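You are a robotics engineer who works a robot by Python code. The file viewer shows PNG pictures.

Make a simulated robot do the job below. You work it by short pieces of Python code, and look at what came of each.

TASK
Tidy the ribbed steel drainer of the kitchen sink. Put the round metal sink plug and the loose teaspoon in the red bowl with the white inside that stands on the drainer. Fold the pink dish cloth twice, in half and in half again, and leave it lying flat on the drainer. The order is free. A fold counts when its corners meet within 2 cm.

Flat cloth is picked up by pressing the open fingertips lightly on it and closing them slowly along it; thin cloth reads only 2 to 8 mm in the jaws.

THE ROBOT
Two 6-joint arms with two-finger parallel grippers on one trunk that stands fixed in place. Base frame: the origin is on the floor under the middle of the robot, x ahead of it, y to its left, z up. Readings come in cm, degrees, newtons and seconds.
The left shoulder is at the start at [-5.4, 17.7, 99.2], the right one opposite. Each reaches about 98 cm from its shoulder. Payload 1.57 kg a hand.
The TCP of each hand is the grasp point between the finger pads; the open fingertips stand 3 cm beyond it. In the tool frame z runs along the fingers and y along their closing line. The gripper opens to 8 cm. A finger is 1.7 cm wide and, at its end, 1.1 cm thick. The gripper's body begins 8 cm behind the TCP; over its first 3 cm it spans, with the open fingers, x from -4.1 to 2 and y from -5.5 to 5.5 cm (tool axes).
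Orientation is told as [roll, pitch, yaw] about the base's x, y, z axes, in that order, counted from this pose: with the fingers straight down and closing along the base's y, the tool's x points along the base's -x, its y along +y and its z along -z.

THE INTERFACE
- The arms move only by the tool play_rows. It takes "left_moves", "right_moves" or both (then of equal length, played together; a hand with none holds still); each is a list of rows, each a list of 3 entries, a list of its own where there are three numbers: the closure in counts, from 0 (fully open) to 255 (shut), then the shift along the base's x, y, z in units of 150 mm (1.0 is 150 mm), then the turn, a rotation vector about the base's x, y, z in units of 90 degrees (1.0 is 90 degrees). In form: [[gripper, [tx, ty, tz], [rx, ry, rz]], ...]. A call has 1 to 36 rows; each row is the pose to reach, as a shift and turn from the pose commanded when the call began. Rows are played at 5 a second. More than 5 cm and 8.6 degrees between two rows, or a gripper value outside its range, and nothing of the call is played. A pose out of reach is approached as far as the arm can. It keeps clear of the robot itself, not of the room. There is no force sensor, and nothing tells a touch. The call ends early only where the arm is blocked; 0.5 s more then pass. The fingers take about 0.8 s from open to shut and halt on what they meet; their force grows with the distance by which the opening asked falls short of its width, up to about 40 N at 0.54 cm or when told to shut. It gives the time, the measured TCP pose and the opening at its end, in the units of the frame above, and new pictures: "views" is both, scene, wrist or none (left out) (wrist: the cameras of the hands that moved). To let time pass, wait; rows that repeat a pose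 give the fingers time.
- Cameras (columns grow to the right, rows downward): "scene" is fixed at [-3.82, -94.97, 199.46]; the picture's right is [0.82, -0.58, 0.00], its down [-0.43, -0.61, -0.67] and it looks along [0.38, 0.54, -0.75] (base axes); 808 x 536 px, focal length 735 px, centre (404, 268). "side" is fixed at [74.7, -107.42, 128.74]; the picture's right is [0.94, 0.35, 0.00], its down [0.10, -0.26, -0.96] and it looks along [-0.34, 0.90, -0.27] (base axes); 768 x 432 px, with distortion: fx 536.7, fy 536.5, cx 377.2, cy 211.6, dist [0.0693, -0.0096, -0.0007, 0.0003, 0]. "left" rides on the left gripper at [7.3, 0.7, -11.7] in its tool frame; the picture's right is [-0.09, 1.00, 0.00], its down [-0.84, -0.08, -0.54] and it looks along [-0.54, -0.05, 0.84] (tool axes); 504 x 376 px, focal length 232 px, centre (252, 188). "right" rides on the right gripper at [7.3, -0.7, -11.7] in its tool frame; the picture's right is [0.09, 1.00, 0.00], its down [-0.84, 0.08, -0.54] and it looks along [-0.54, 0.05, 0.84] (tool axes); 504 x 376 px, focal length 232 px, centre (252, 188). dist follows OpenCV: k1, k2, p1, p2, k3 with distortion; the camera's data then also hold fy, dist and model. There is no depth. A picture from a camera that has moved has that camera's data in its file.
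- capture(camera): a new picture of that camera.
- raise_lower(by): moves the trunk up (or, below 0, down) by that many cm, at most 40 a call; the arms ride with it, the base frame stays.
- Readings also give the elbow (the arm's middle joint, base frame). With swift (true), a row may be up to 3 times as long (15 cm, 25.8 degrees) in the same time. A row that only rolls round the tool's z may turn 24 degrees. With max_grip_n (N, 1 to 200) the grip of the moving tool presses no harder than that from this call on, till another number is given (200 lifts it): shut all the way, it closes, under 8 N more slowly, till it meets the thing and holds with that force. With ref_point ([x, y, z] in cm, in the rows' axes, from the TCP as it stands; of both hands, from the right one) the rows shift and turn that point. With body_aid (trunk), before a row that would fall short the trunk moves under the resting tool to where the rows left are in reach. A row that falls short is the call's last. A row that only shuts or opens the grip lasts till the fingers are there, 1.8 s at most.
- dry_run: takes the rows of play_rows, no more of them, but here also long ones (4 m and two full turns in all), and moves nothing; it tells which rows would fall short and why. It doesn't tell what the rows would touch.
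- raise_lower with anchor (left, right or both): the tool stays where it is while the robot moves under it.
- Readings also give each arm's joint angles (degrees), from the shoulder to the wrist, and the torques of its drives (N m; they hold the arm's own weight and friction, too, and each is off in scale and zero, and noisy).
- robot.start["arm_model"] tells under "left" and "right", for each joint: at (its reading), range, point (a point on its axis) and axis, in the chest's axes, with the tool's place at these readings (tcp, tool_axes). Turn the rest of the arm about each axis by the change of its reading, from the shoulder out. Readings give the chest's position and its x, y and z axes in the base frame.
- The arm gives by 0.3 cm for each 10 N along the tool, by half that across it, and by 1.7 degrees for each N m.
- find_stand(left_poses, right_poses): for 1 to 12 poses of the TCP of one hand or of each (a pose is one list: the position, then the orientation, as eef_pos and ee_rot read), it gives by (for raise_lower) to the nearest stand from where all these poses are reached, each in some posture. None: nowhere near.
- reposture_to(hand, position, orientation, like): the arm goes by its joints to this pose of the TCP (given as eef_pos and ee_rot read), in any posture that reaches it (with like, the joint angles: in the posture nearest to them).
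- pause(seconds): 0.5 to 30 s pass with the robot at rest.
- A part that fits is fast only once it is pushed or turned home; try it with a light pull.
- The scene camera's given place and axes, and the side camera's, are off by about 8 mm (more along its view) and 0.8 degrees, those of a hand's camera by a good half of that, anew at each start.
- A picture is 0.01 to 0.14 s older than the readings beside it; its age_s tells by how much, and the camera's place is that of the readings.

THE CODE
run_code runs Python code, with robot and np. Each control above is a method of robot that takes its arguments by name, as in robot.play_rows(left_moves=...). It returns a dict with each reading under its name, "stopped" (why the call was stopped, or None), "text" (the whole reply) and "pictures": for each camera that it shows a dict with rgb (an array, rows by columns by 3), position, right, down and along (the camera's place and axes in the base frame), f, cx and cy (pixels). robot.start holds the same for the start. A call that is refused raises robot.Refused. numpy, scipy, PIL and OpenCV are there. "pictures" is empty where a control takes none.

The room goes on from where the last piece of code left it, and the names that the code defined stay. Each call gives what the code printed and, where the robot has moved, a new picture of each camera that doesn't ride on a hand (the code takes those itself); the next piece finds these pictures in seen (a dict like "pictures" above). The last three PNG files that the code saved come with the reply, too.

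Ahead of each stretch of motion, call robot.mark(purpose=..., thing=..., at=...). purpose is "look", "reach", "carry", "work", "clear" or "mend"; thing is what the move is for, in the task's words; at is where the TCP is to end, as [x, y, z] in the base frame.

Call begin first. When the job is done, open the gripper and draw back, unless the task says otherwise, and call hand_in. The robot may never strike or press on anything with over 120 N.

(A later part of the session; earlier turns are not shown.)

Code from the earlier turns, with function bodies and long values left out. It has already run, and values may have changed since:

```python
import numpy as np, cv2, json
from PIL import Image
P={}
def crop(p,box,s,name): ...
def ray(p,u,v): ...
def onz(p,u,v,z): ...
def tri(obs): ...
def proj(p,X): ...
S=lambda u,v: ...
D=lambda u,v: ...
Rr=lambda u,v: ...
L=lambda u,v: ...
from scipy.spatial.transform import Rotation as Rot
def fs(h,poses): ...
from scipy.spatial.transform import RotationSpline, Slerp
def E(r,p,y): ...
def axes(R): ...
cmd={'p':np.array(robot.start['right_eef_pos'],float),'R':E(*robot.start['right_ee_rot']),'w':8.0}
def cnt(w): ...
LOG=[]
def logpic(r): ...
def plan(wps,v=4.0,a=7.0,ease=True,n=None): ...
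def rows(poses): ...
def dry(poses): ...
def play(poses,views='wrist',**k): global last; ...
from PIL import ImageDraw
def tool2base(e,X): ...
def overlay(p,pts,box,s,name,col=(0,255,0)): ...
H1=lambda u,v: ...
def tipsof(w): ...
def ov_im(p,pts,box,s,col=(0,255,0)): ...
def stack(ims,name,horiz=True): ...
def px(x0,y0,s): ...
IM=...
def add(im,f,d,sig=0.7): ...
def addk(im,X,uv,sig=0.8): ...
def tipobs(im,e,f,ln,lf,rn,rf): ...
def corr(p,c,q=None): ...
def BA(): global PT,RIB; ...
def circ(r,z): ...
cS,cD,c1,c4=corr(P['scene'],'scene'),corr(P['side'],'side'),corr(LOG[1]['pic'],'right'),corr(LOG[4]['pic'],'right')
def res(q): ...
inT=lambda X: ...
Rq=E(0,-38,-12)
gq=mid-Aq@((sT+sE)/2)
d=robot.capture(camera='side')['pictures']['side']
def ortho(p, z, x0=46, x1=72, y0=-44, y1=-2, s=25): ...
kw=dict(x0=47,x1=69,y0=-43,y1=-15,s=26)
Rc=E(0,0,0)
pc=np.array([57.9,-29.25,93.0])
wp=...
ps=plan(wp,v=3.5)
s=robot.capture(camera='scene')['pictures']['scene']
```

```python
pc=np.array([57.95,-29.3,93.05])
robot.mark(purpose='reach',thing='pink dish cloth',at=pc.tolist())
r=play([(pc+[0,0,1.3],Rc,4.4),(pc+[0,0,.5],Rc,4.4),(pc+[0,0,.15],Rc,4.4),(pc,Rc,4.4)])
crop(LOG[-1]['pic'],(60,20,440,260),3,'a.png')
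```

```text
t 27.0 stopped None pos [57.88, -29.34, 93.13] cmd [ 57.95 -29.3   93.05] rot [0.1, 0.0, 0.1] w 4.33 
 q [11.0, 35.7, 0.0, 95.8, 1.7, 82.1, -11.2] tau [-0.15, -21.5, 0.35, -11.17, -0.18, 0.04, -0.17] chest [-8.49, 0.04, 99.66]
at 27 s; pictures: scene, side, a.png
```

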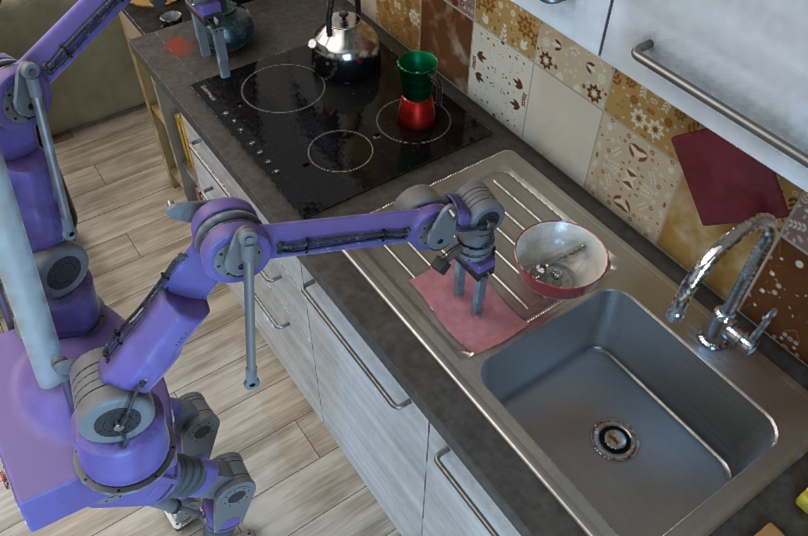

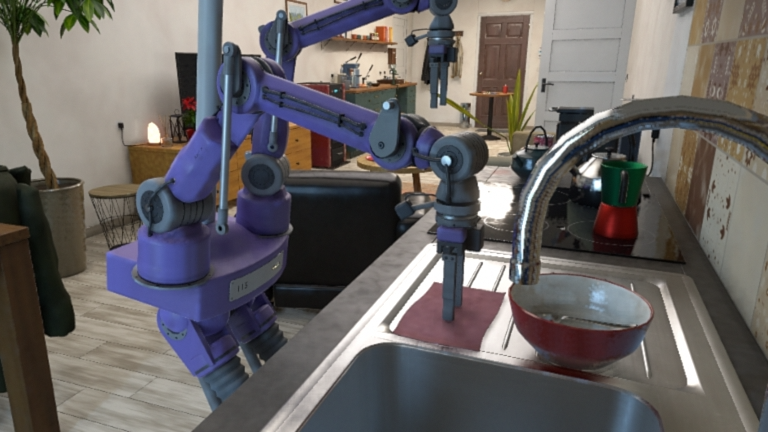

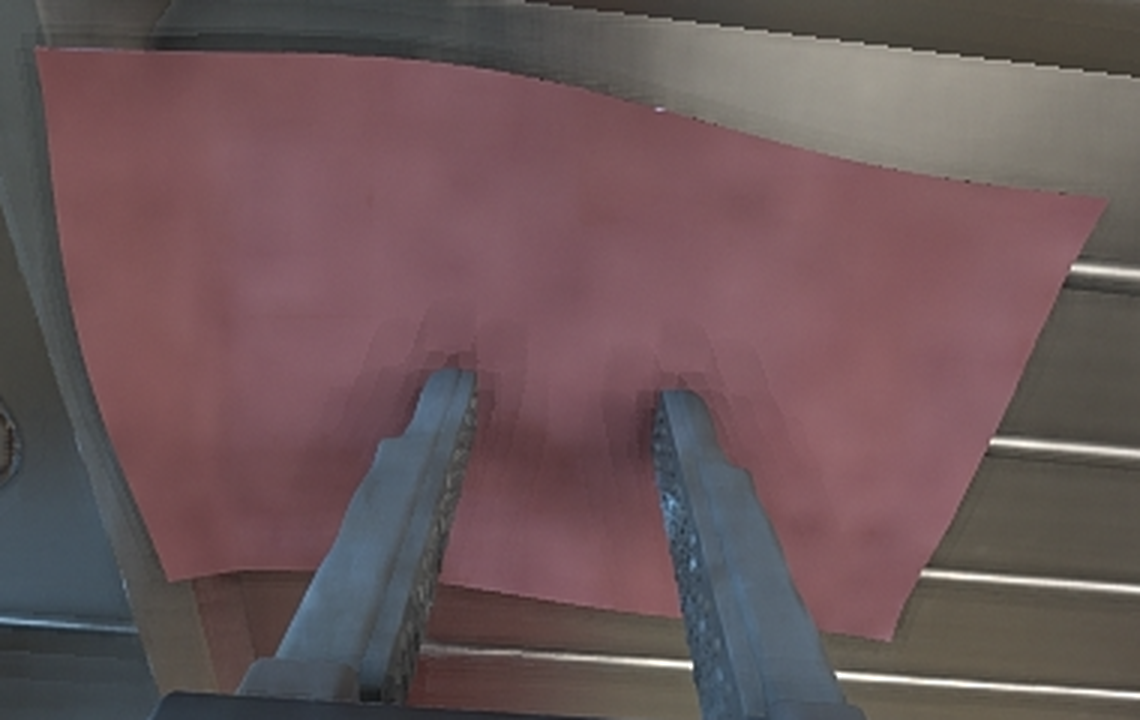

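```python
def tau(n=4):
    T=[]
    for i in range(n):
        r=robot.capture(camera='right'); T.append(r.get('right_joint torques'))
    return T
print(tau())
pc=np.array([57.95,-29.3,92.85])
robot.mark(purpose='work',thing='pink dish cloth',at=pc.tolist())
r=play([(pc,Rc,4.4)])
print(tau())
crop(LOG[-1]['pic'],(60,20,440,260),3,'a.png')
```

```text
[None, None, None, None]
t 27.4 stopped None pos [57.77, -29.32, 92.88] cmd [ 57.95 -29.3   92.85] rot [0.1, 0.0, 0.1] w 4.33 
 q [11.0, 35.8, 0.0, 96.1, 1.6, 82.1, -11.2] tau [-0.35, -21.35, 0.36, -10.01, -0.23, -0.01, -0.09] chest [-8.5, 0.04, 99.66]
[None, None, None, None]
at 27 s; pictures: scene, side, a.png
```

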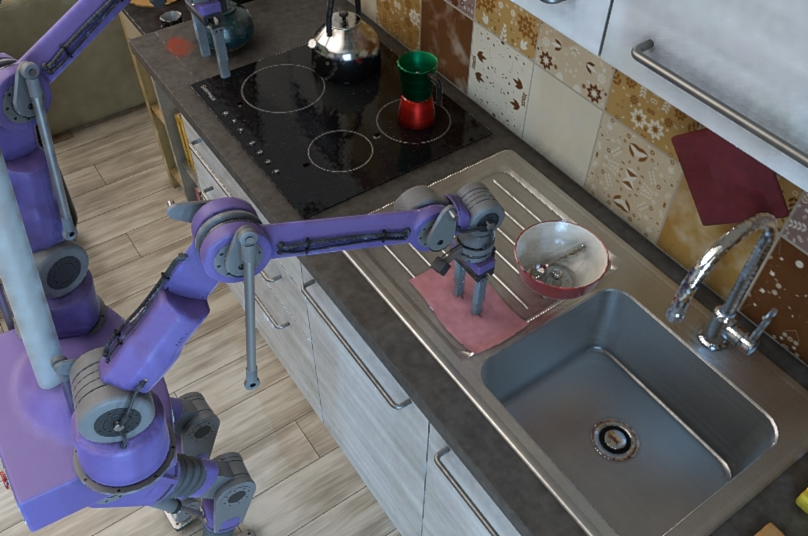

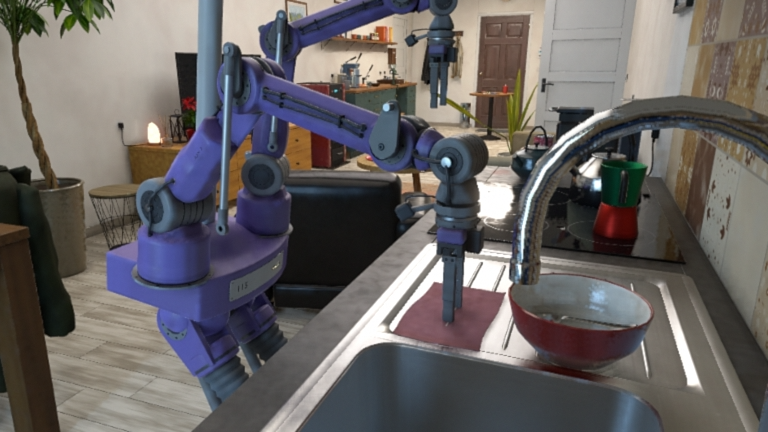

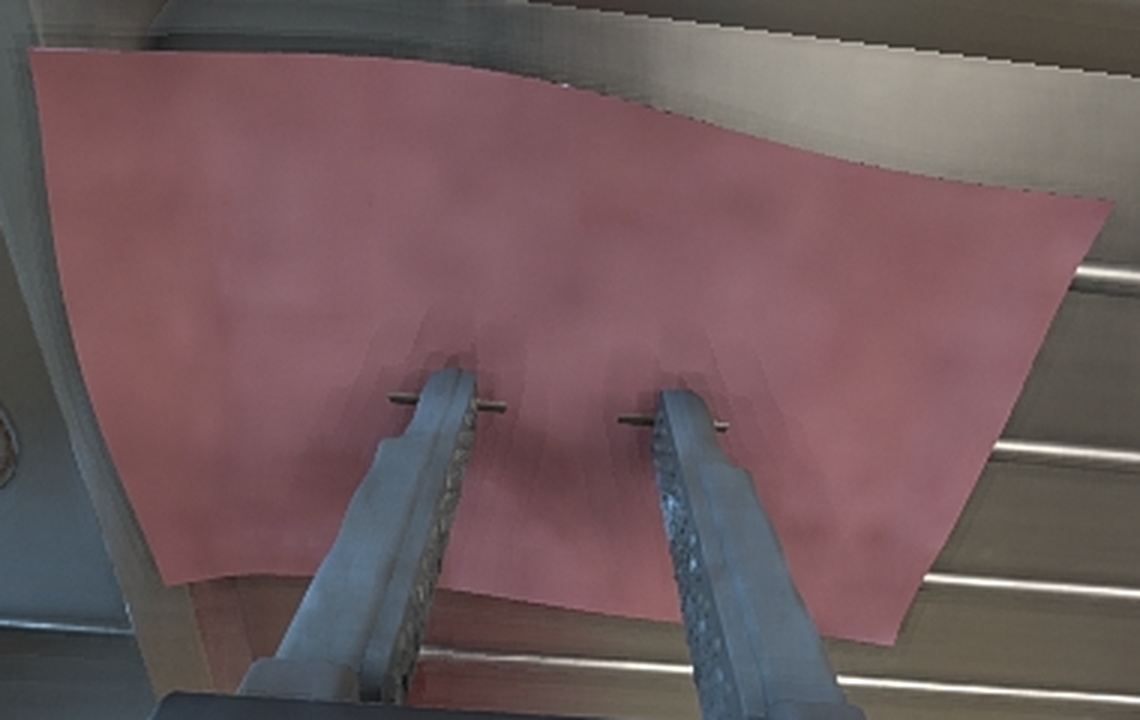

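```python
robot.mark(purpose='work',thing='pink dish cloth',at=pc.tolist())
ps=[(pc,Rc,w) for w in (3.95,3.5,3.05,2.6,2.15,1.7,1.25,0.8,0.4,0.0)]
r=play(ps,max_grip_n=20)
crop(LOG[-1]['pic'],(60,20,440,260),3,'a.png')
def shots(name='b.png',bs=(390,190,560,370),bd=(380,220,560,370)):
    global s,d
    s=robot.capture(camera='scene')['pictures']['scene'];d=robot.capture(camera='side')['pictures']['side']
    def cr(p,b,k):
        im=Image.fromarray(p['rgb']).crop(b); return im.resize((int(im.width*k),int(im.height*k)),Image.LANCZOS)
    stack([cr(s,bs,4),cr(d,bd,4.5)],name)
shots()
```

```text
t 31.4 stopped None pos [57.72, -29.31, 92.88] cmd [ 57.95 -29.3   92.85] rot [0.0, -0.1, 0.1] w 0.28 
 q [10.9, 35.6, 0.0, 96.2, 1.5, 81.9, -11.1] tau [-0.58, -21.28, 0.59, -10.47, -0.1, 0.08, -0.11] chest [-8.51, 0.05, 99.65]
at 31 s; pictures: scene, side, a.png, b.png
```

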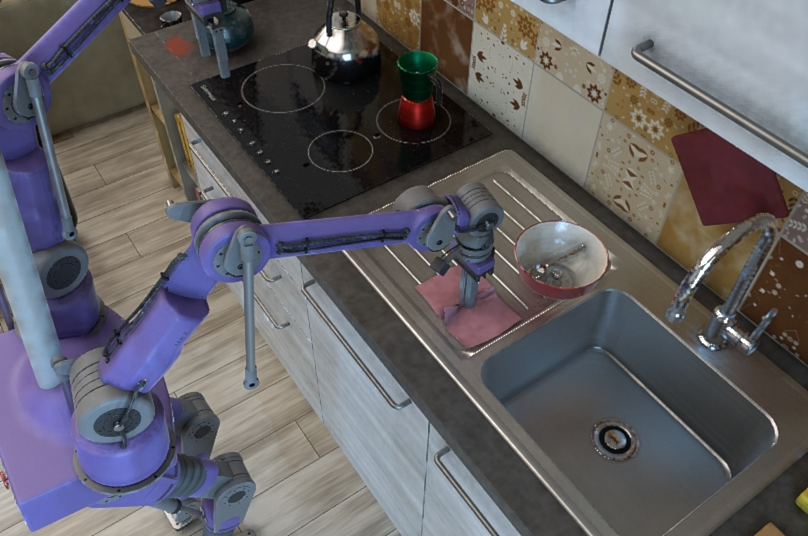

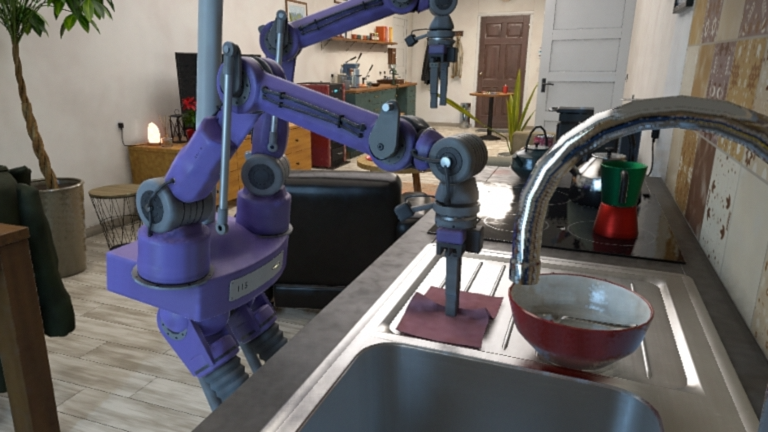

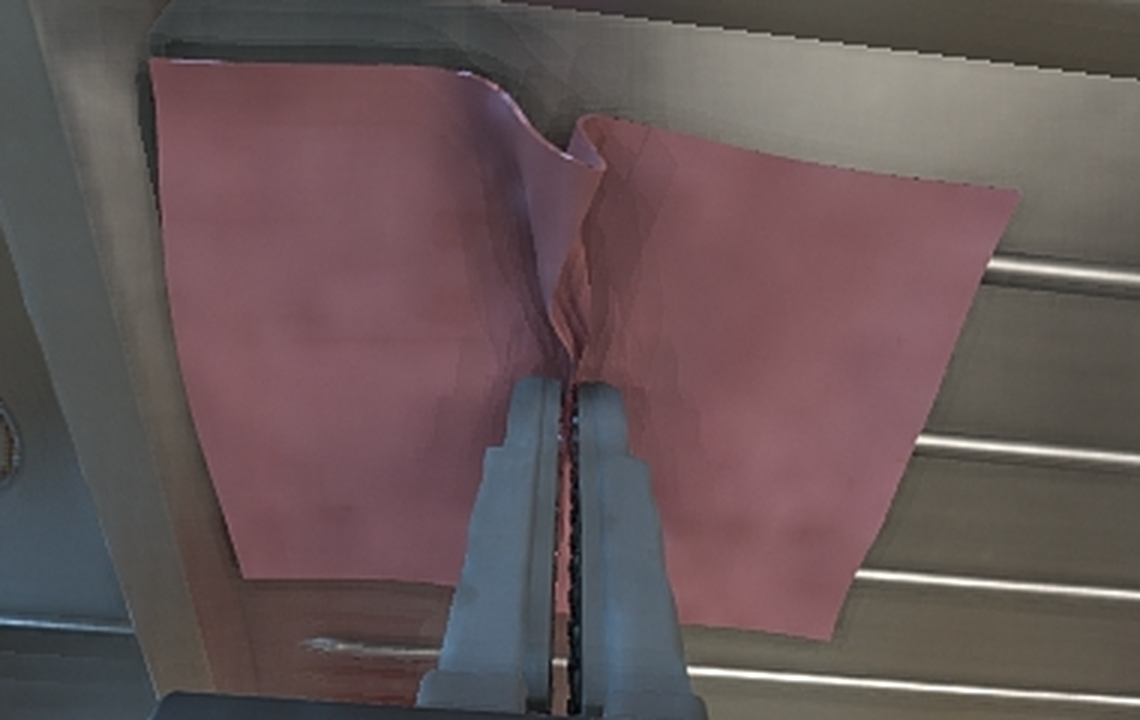

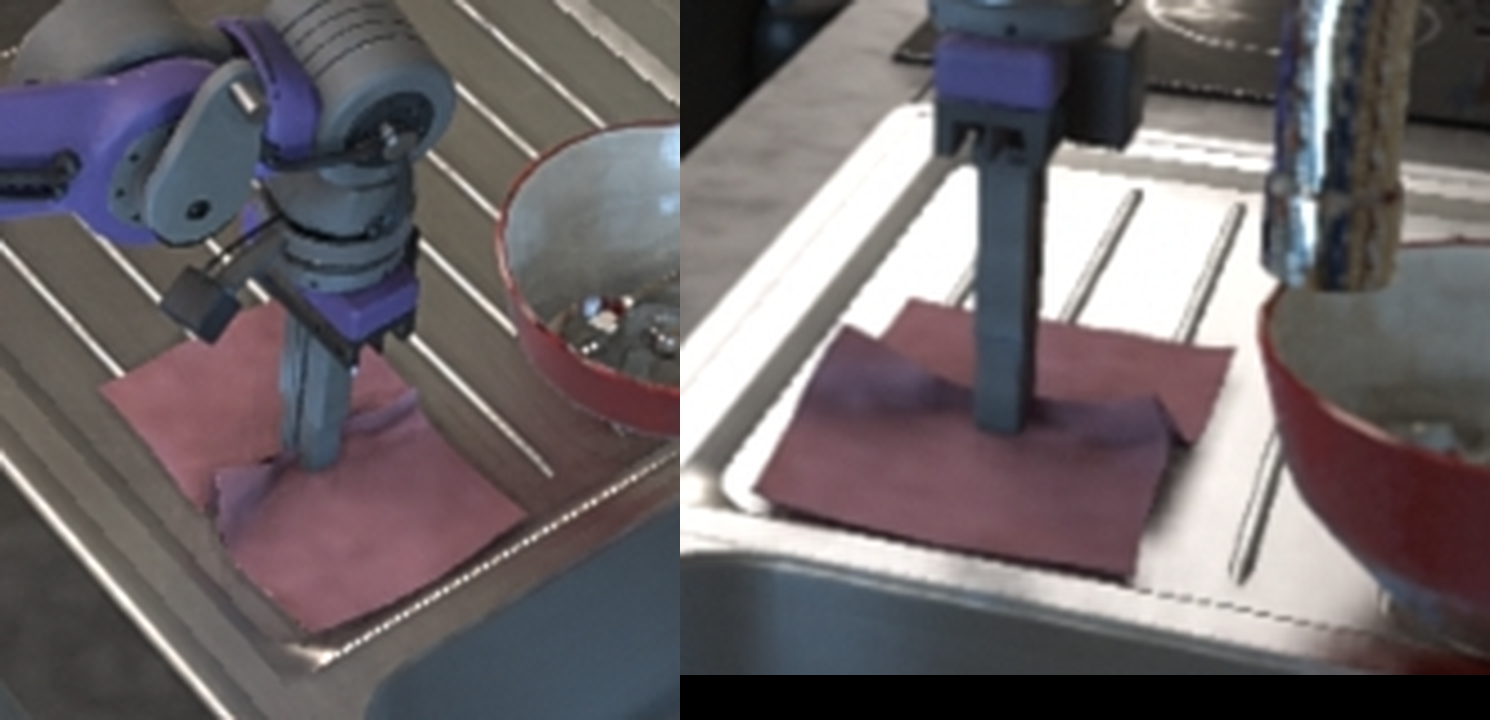

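```python
top=np.array([60.0,-27.5,103.0])
robot.mark(purpose='work',thing='pink dish cloth',at=top.tolist())
r=play(plan([(pc+[0.3,0.2,4],Rc,0),(top,Rc,0)],v=1.6))
crop(LOG[-1]['pic'],(60,20,440,260),3,'a.png')
shots(bs=(390,170,560,350),bd=(380,200,560,360))
```

```text
t 33.6 stopped None pos [59.87, -27.54, 102.9] cmd [ 60.  -27.5 103. ] rot [0.0, -0.1, 0.1] w 0.28 
 q [9.1, 37.7, 0.0, 76.1, 1.3, 81.9, -9.3] tau [-0.58, -22.96, 0.6, -11.14, -0.18, -0.07, -0.11] chest [-8.49, 0.04, 99.66]
at 35 s; pictures: scene, side, a.png, b.png
```

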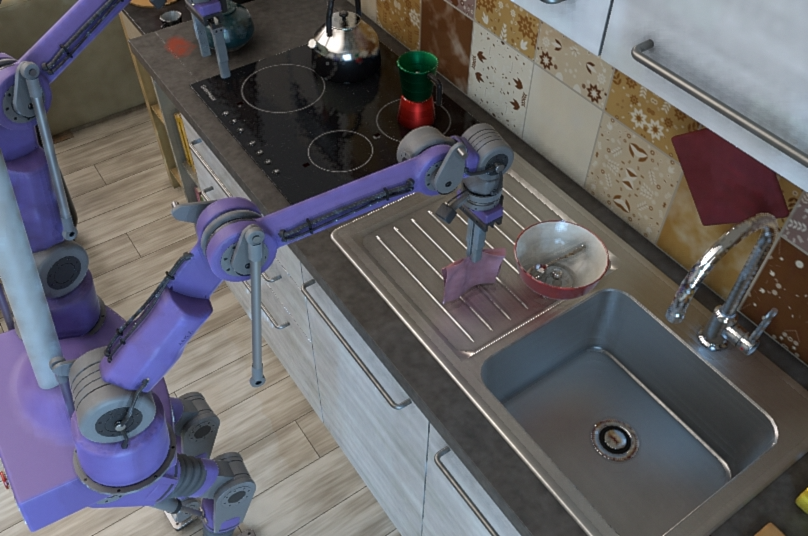

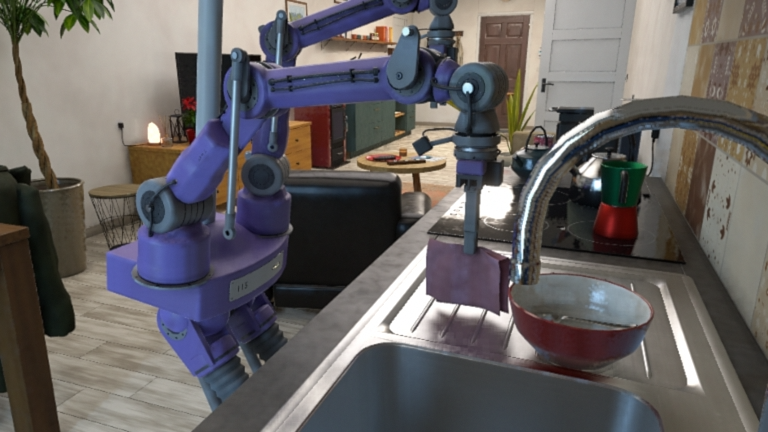

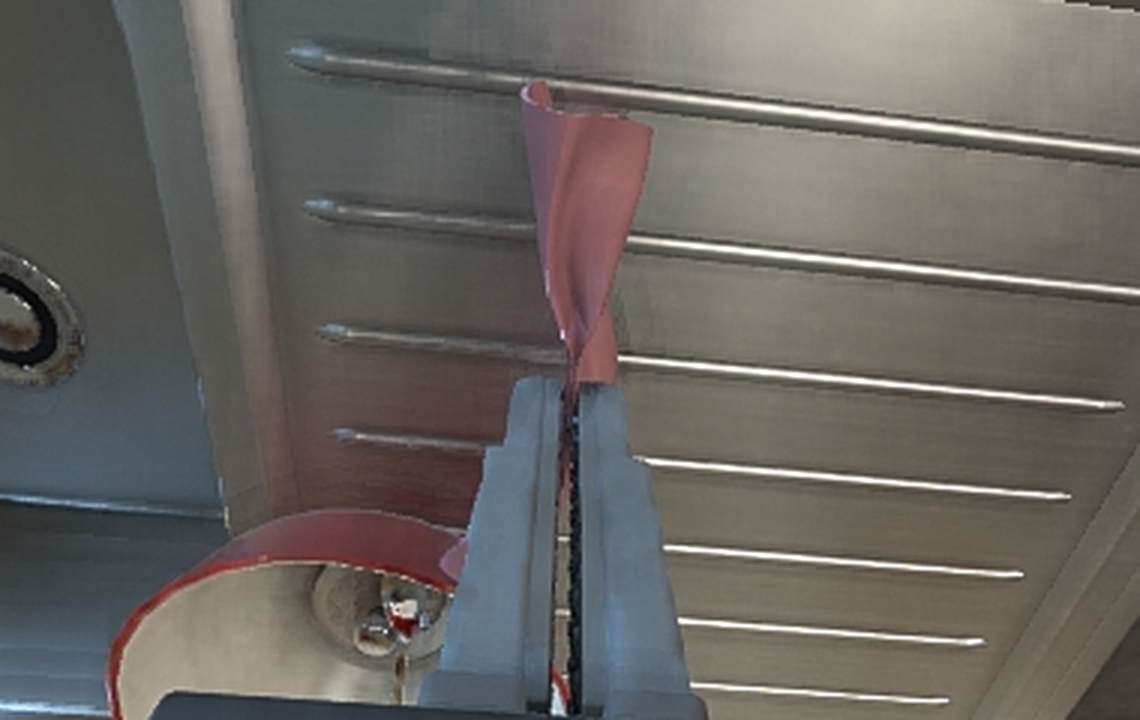

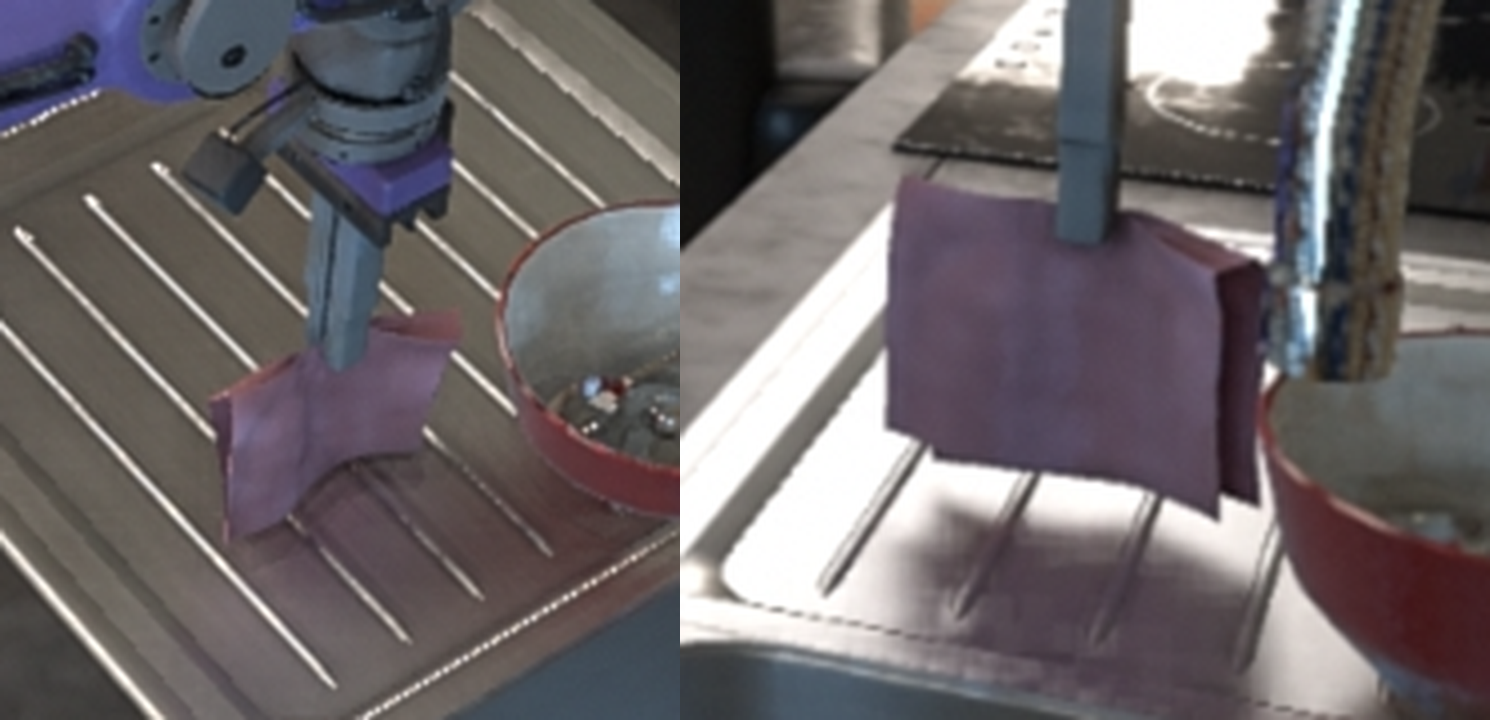

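```python
cs,cd,ch=corr(s,'scene'),corr(d,'side'),corr(LOG[-1]['pic'],'right')
fS,fD,fH=px(390,170,4),px(380,200,4.5),px(60,20,3)
print('R near bottom',tri([(cs,*fS(230,543)),(cd,*fD(208,429))]))
print('R far bottom',tri([(cs,*fS(421,452)),(cd,*fD(539,520))]))
print('top near',tri([(cs,*fS(230,400)),(cd,*fD(222,177))]),tri([(cd,*fD(222,177)),(ch,*fH(525,92))]))
print('top near L',tri([(cs,*fS(211,398)),(ch,*fH(653,130))]))
print('top far',tri([(cs,*fS(460,346)),(cd,*fD(540,273))]),tri([(cs,*fS(461,310)),(cd,*fD(580,262))]))
print('L near bottom',tri([(cd,*fD(255,459)),(ch,*fH(616,381))]))
for z in (90,90.5,91,91.5): print(z,onz(cd,*fD(579,505),z).round(1),onz(cd,*fD(255,459),z).round(1))
crop(LOG[-1]['pic'],(200,30,300,170),7,'a.png')
```

```text
R near bottom (array([ 53.4 , -28.99,  92.19]), [0.08, 0.08])
R far bottom (array([ 65.14, -28.91,  90.85]), [0.01, 0.01])
top near (array([ 53.38, -28.08, 101.41]), [0.07, 0.07]) (array([ 53.42, -28.98, 101.75]), [0.25, 0.25])
top near L (array([ 53.64, -26.52,  99.81]), [0.05, 0.05])
top far (array([ 64.76, -30.59, 100.36]), [0.09, 0.09]) (array([ 65.95, -29.1 , 100.5 ]), [0.08, 0.08])
L near bottom (array([ 58.33, -27.5 ,  92.86]), [3.75, 3.75])
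90 [ 66.1 -25.5  90. ] [ 54.5 -26.1  90. ]
90.5 [ 66.2 -26.5  90.5] [ 54.8 -27.2  90.5]
91 [ 66.3 -27.5  91. ] [ 55.  -28.2  91. ]
91.5 [ 66.4 -28.6  91.5] [ 55.3 -29.2  91.5]
at 35 s; pictures: a.png
```

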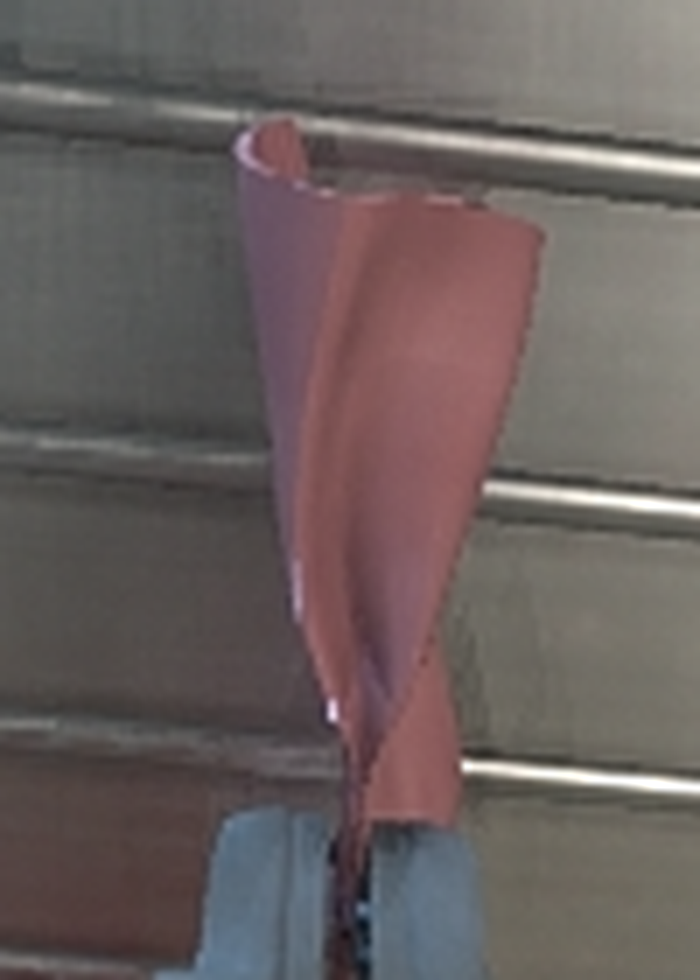

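```python
def tipwp(tip,R,w): return (np.array(tip,float)-3*axes(R)[:,2],R,w)
wp=[tipwp([62.2,-26,99.8],E(-3,0,0),0),tipwp([62.5,-23,98.3],E(-11,0,0),0),tipwp([62.5,-19,95.7],E(-23,0,0),0),tipwp([62.5,-15.5,92.9],E(-34,0,0),0),tipwp([62.5,-12.8,91.2],E(-40,0,0),0)]
ps=plan(wp,v=1.5,a=4); dry(ps)
robot.mark(purpose='work',thing='pink dish cloth',at=wp[-1][0].round(1).tolist())
r=play(ps)
crop(LOG[-1]['pic'],(60,0,440,260),3,'a.png')
shots(bs=(370,160,540,320),bd=(380,200,560,350))
```

```text
16 rows; dry: every row is in reach
t 38.9 stopped None pos [62.47, -10.83, 93.52] cmd [ 62.5  -10.87  93.5 ] rot [-40.0, -0.1, 0.2] w 0.28 
 q [-17.7, 52.2, 0.0, 90.6, -40.4, 95.1, 18.6] tau [-1.74, -24.85, 0.47, -11.56, -0.72, 0.27, -0.14] chest [-8.49, 0.04, 99.66]
at 39 s; pictures: scene, side, a.png, b.png
```

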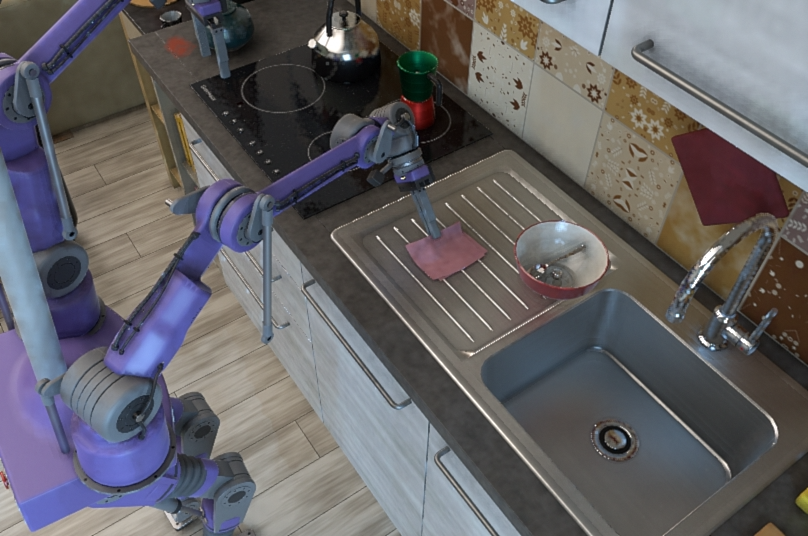

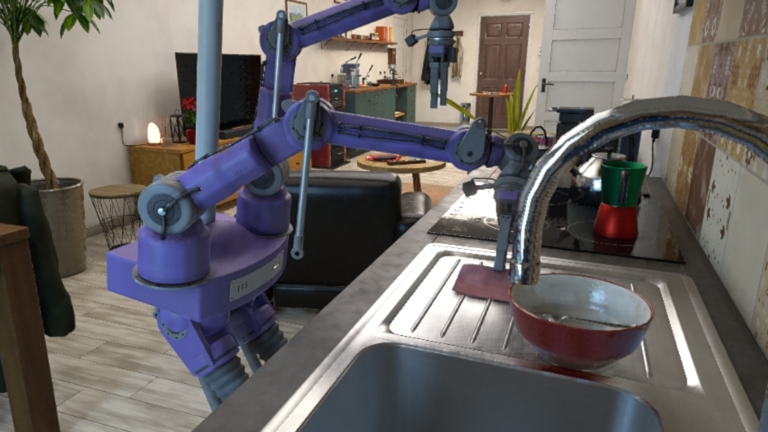

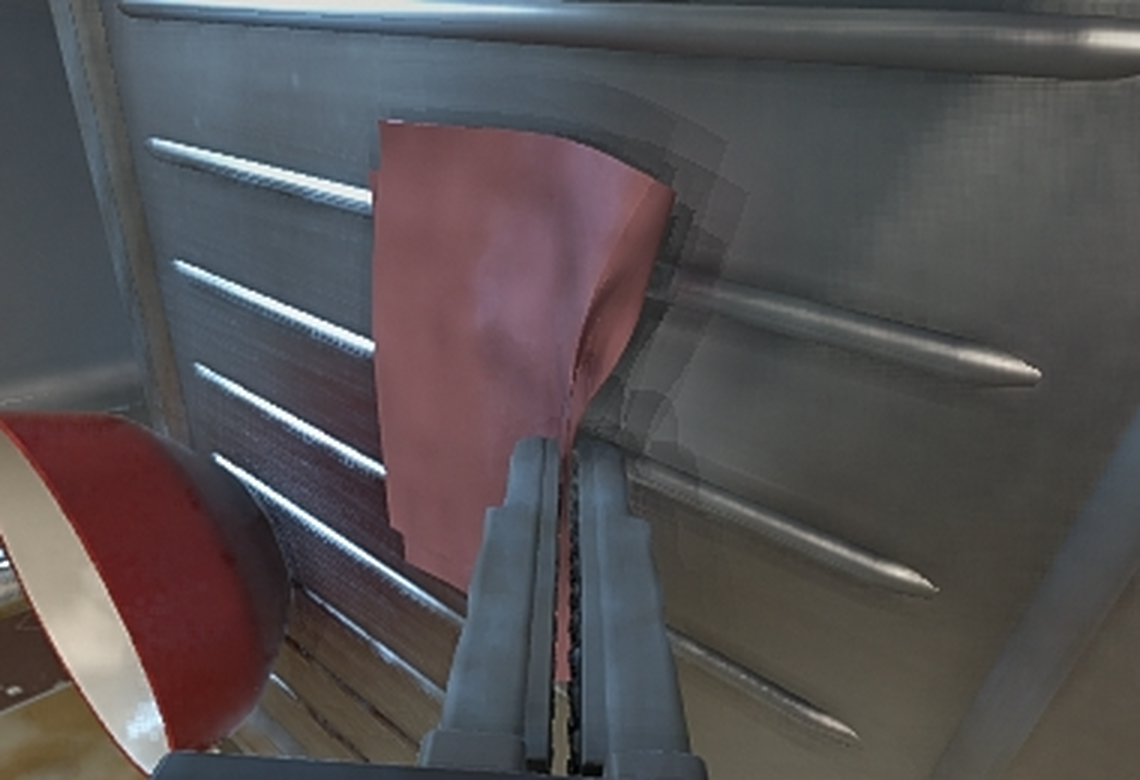

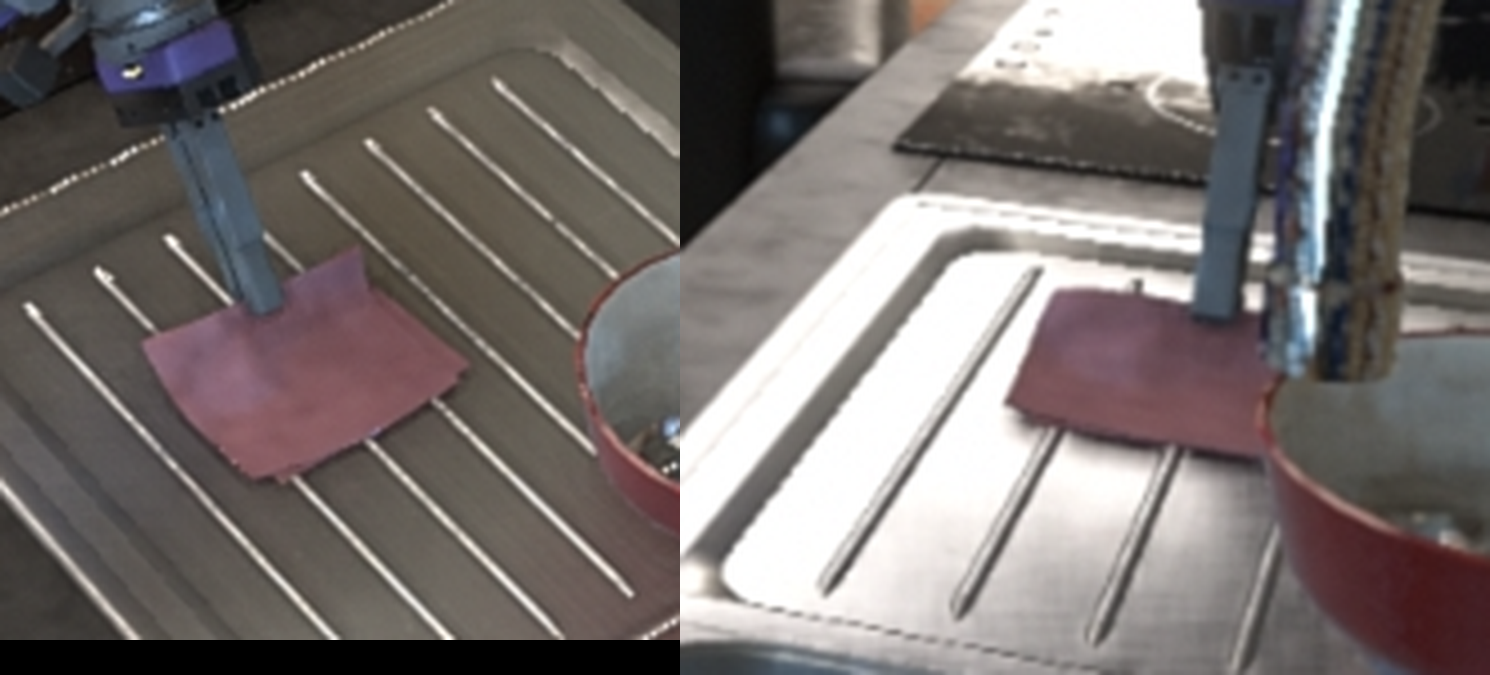

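```python
kw=dict(x0=52,x1=73,y0=-27,y1=-7,s=35)
stack([ortho(corr(s,'scene'),90.2,**kw),ortho(corr(LOG[-1]['pic'],'right'),90.2,**kw)],'a.png')
crop(LOG[-1]['pic'],(165,25,305,215),6,'b.png')
```

```text
at 39 s; pictures: a.png, b.png
```

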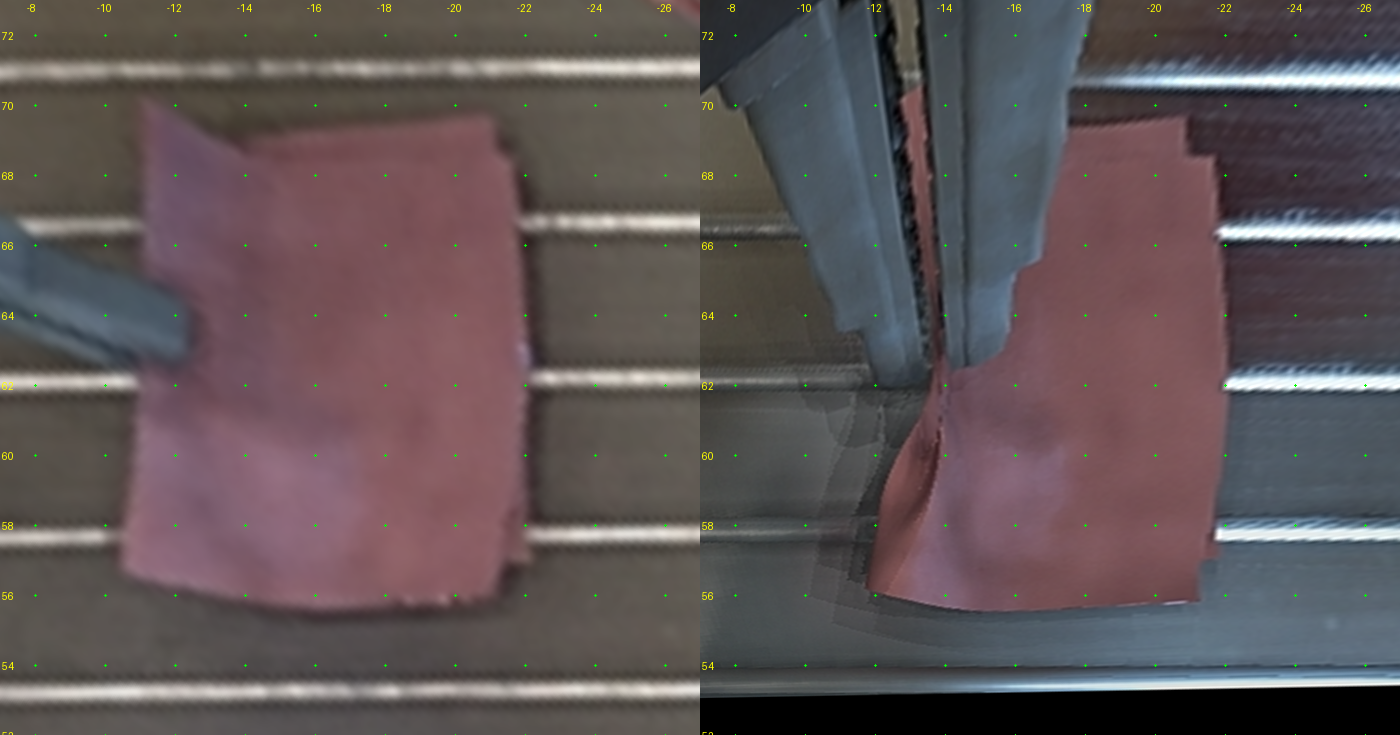

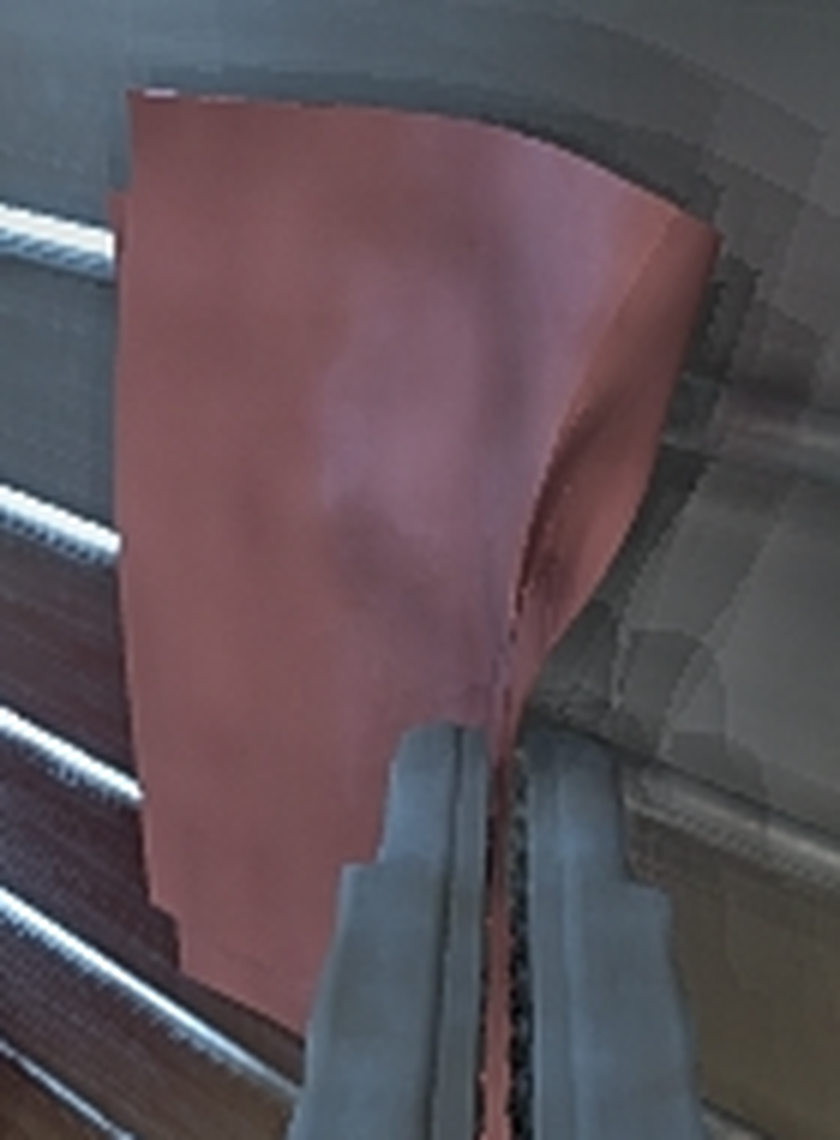

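```python
p0=cmd['p'].copy(); Rr_=cmd['R']; zt=axes(Rr_)[:,2]
robot.mark(purpose='clear',thing='pink dish cloth',at=(p0-3.5*zt).round(1).tolist())
play([(p0,Rr_,1.5),(p0-0.5*zt,Rr_,1.5),(p0-1.5*zt,Rr_,1.5),(p0-3*zt,Rr_,1.8)],views='none')
R9=E(0,0,90); pre=np.array([62.6,-15.5,97.8])
robot.mark(purpose='reach',thing='pink dish cloth',at=[62.6,-15.5,93.1])
ps=plan([([62.5,-10.5,99.5],Slerp([0,1],Rot.concatenate([Rr_,R9]))(0.35),3.5),(pre,R9,5.0)],a=7.5); dry(ps); r=play(ps)
crop(LOG[-1]['pic'],(60,0,440,260),3,'b.png')
shots('c.png',bs=(370,160,540,320),bd=(380,200,560,350))
stack([ortho(corr(s,'scene'),90.2,**kw),ortho(corr(LOG[-1]['pic'],'right'),90.2,**kw)],'a.png')
```

```text
t 40.7 stopped None pos [62.39, -8.99, 95.78] cmd [62.5  -8.94 95.8 ] rot [-40.0, 0.0, 0.2] w 1.79 
 q [-19.3, 53.2, 0.0, 85.7, -40.2, 96.1, 19.8] tau [-1.72, -25.37, 0.72, -10.77, -0.83, 0.16, -0.15] chest [-8.49, 0.03, 99.66]
15 rows; dry: every row is in reach
t 44.1 stopped None pos [62.52, -15.53, 97.7] cmd [ 62.6 -15.5  97.8] rot [0.0, -0.1, 90.1] w 4.98 
 q [-1.8, 42.1, 0.0, 81.8, -0.2, 81.8, -88.3] tau [-0.89, -23.19, 0.48, -11.6, -0.15, -0.01, -0.14] chest [-8.49, 0.05, 99.65]
at 44 s; pictures: scene, side, b.png, c.png, a.png
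```

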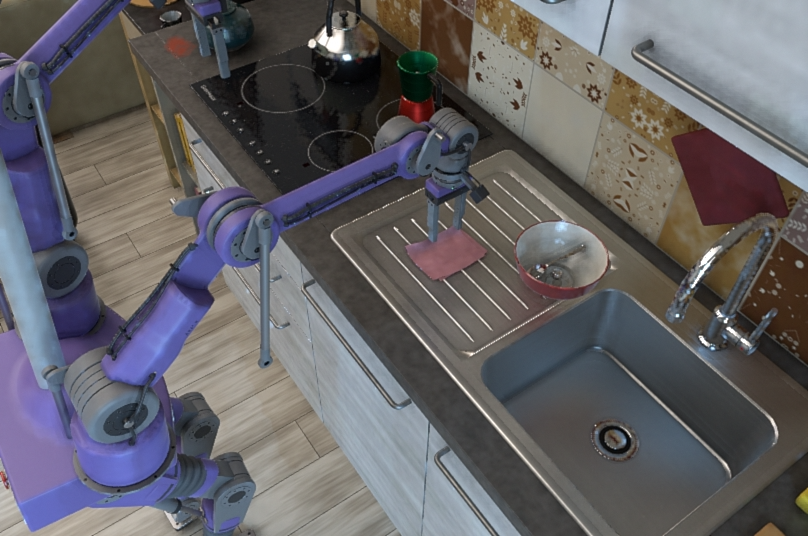

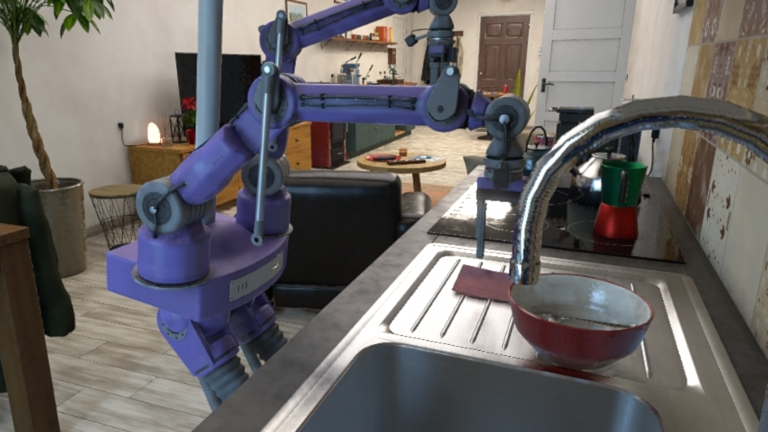

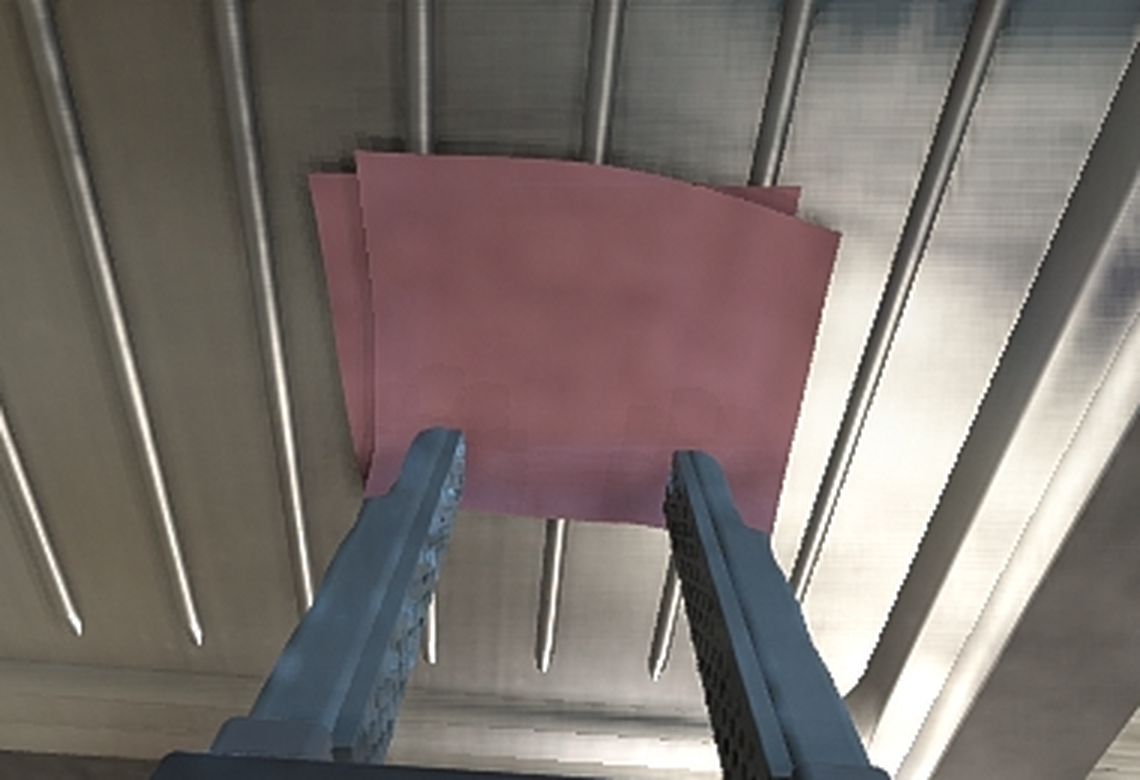

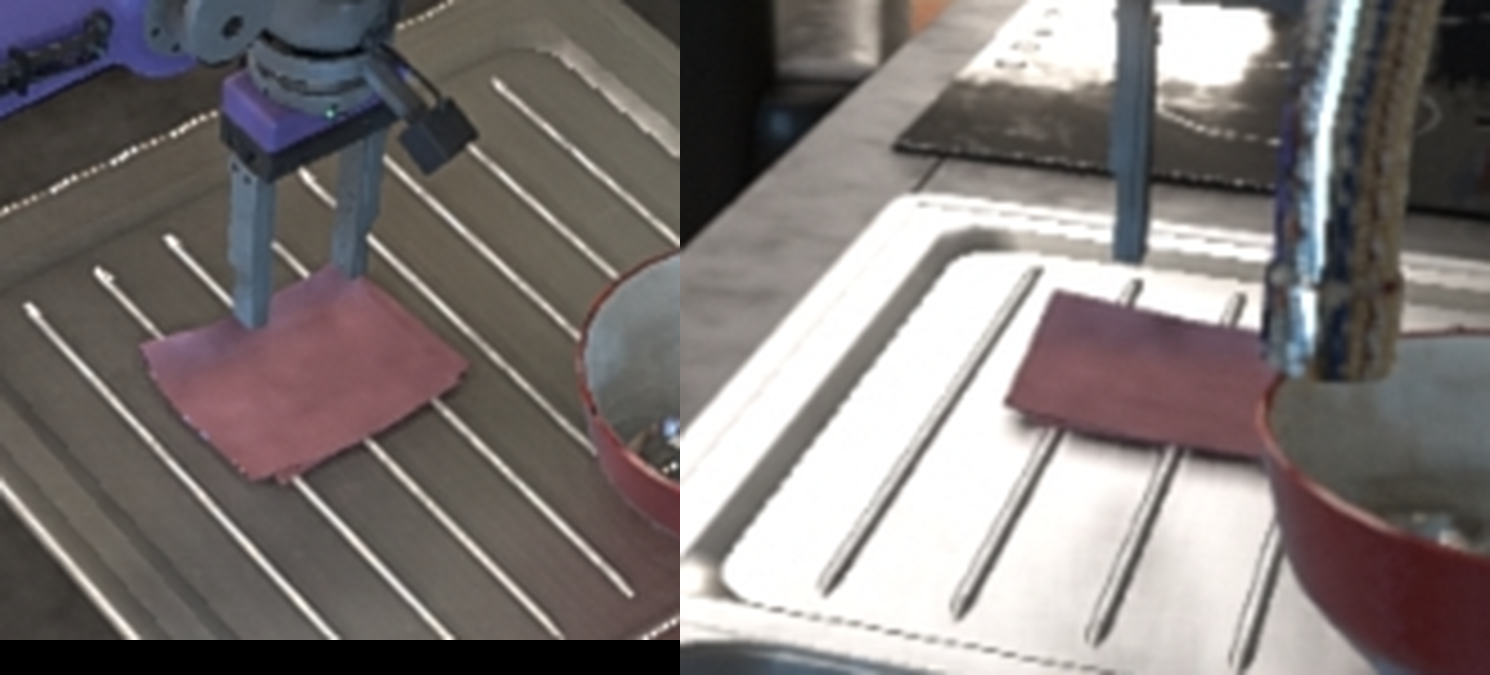

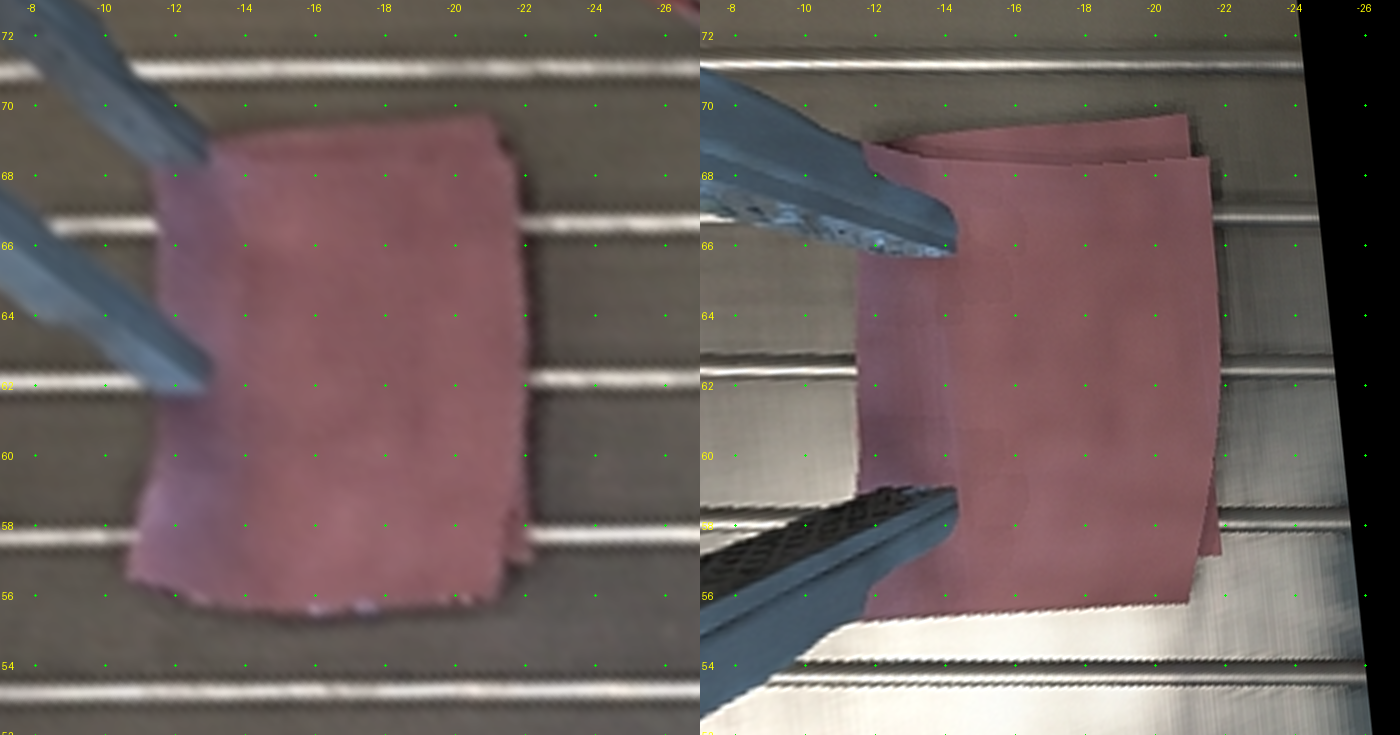

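```python
pn=np.array([54.5,-19.7,92.93])
robot.mark(purpose='reach',thing='pink dish cloth',at=pn.tolist())
ps=plan([(pn+[1.2,0.6,2.8],R9,2.0),(pn+[0,0,0.9],R9,2.0)],v=2.8)+[(pn+[0,0,.25],R9,2.0),(pn,R9,2.0)]
r=play(ps)
crop(LOG[-1]['pic'],(60,0,440,260),3,'b.png')
kw=dict(x0=51,x1=72,y0=-27,y1=-7,s=35)
s=robot.capture(camera='scene')['pictures']['scene']
stack([ortho(corr(s,'scene'),90.2,**kw),ortho(corr(LOG[-1]['pic'],'right'),90.2,**kw)],'a.png')
```

```text
t 46.0 stopped None pos [54.35, -19.54, 92.95] cmd [ 54.5  -19.7   92.93] rot [-0.1, -0.1, 90.1] w 1.95 
 q [2.0, 27.7, 0.0, 101.6, 0.4, 81.8, -92.2] tau [-0.67, -19.85, 0.66, -9.57, -0.21, 0.07, -0.1] chest [-8.51, 0.05, 99.66]
at 46 s; pictures: scene, side, b.png, a.png
```

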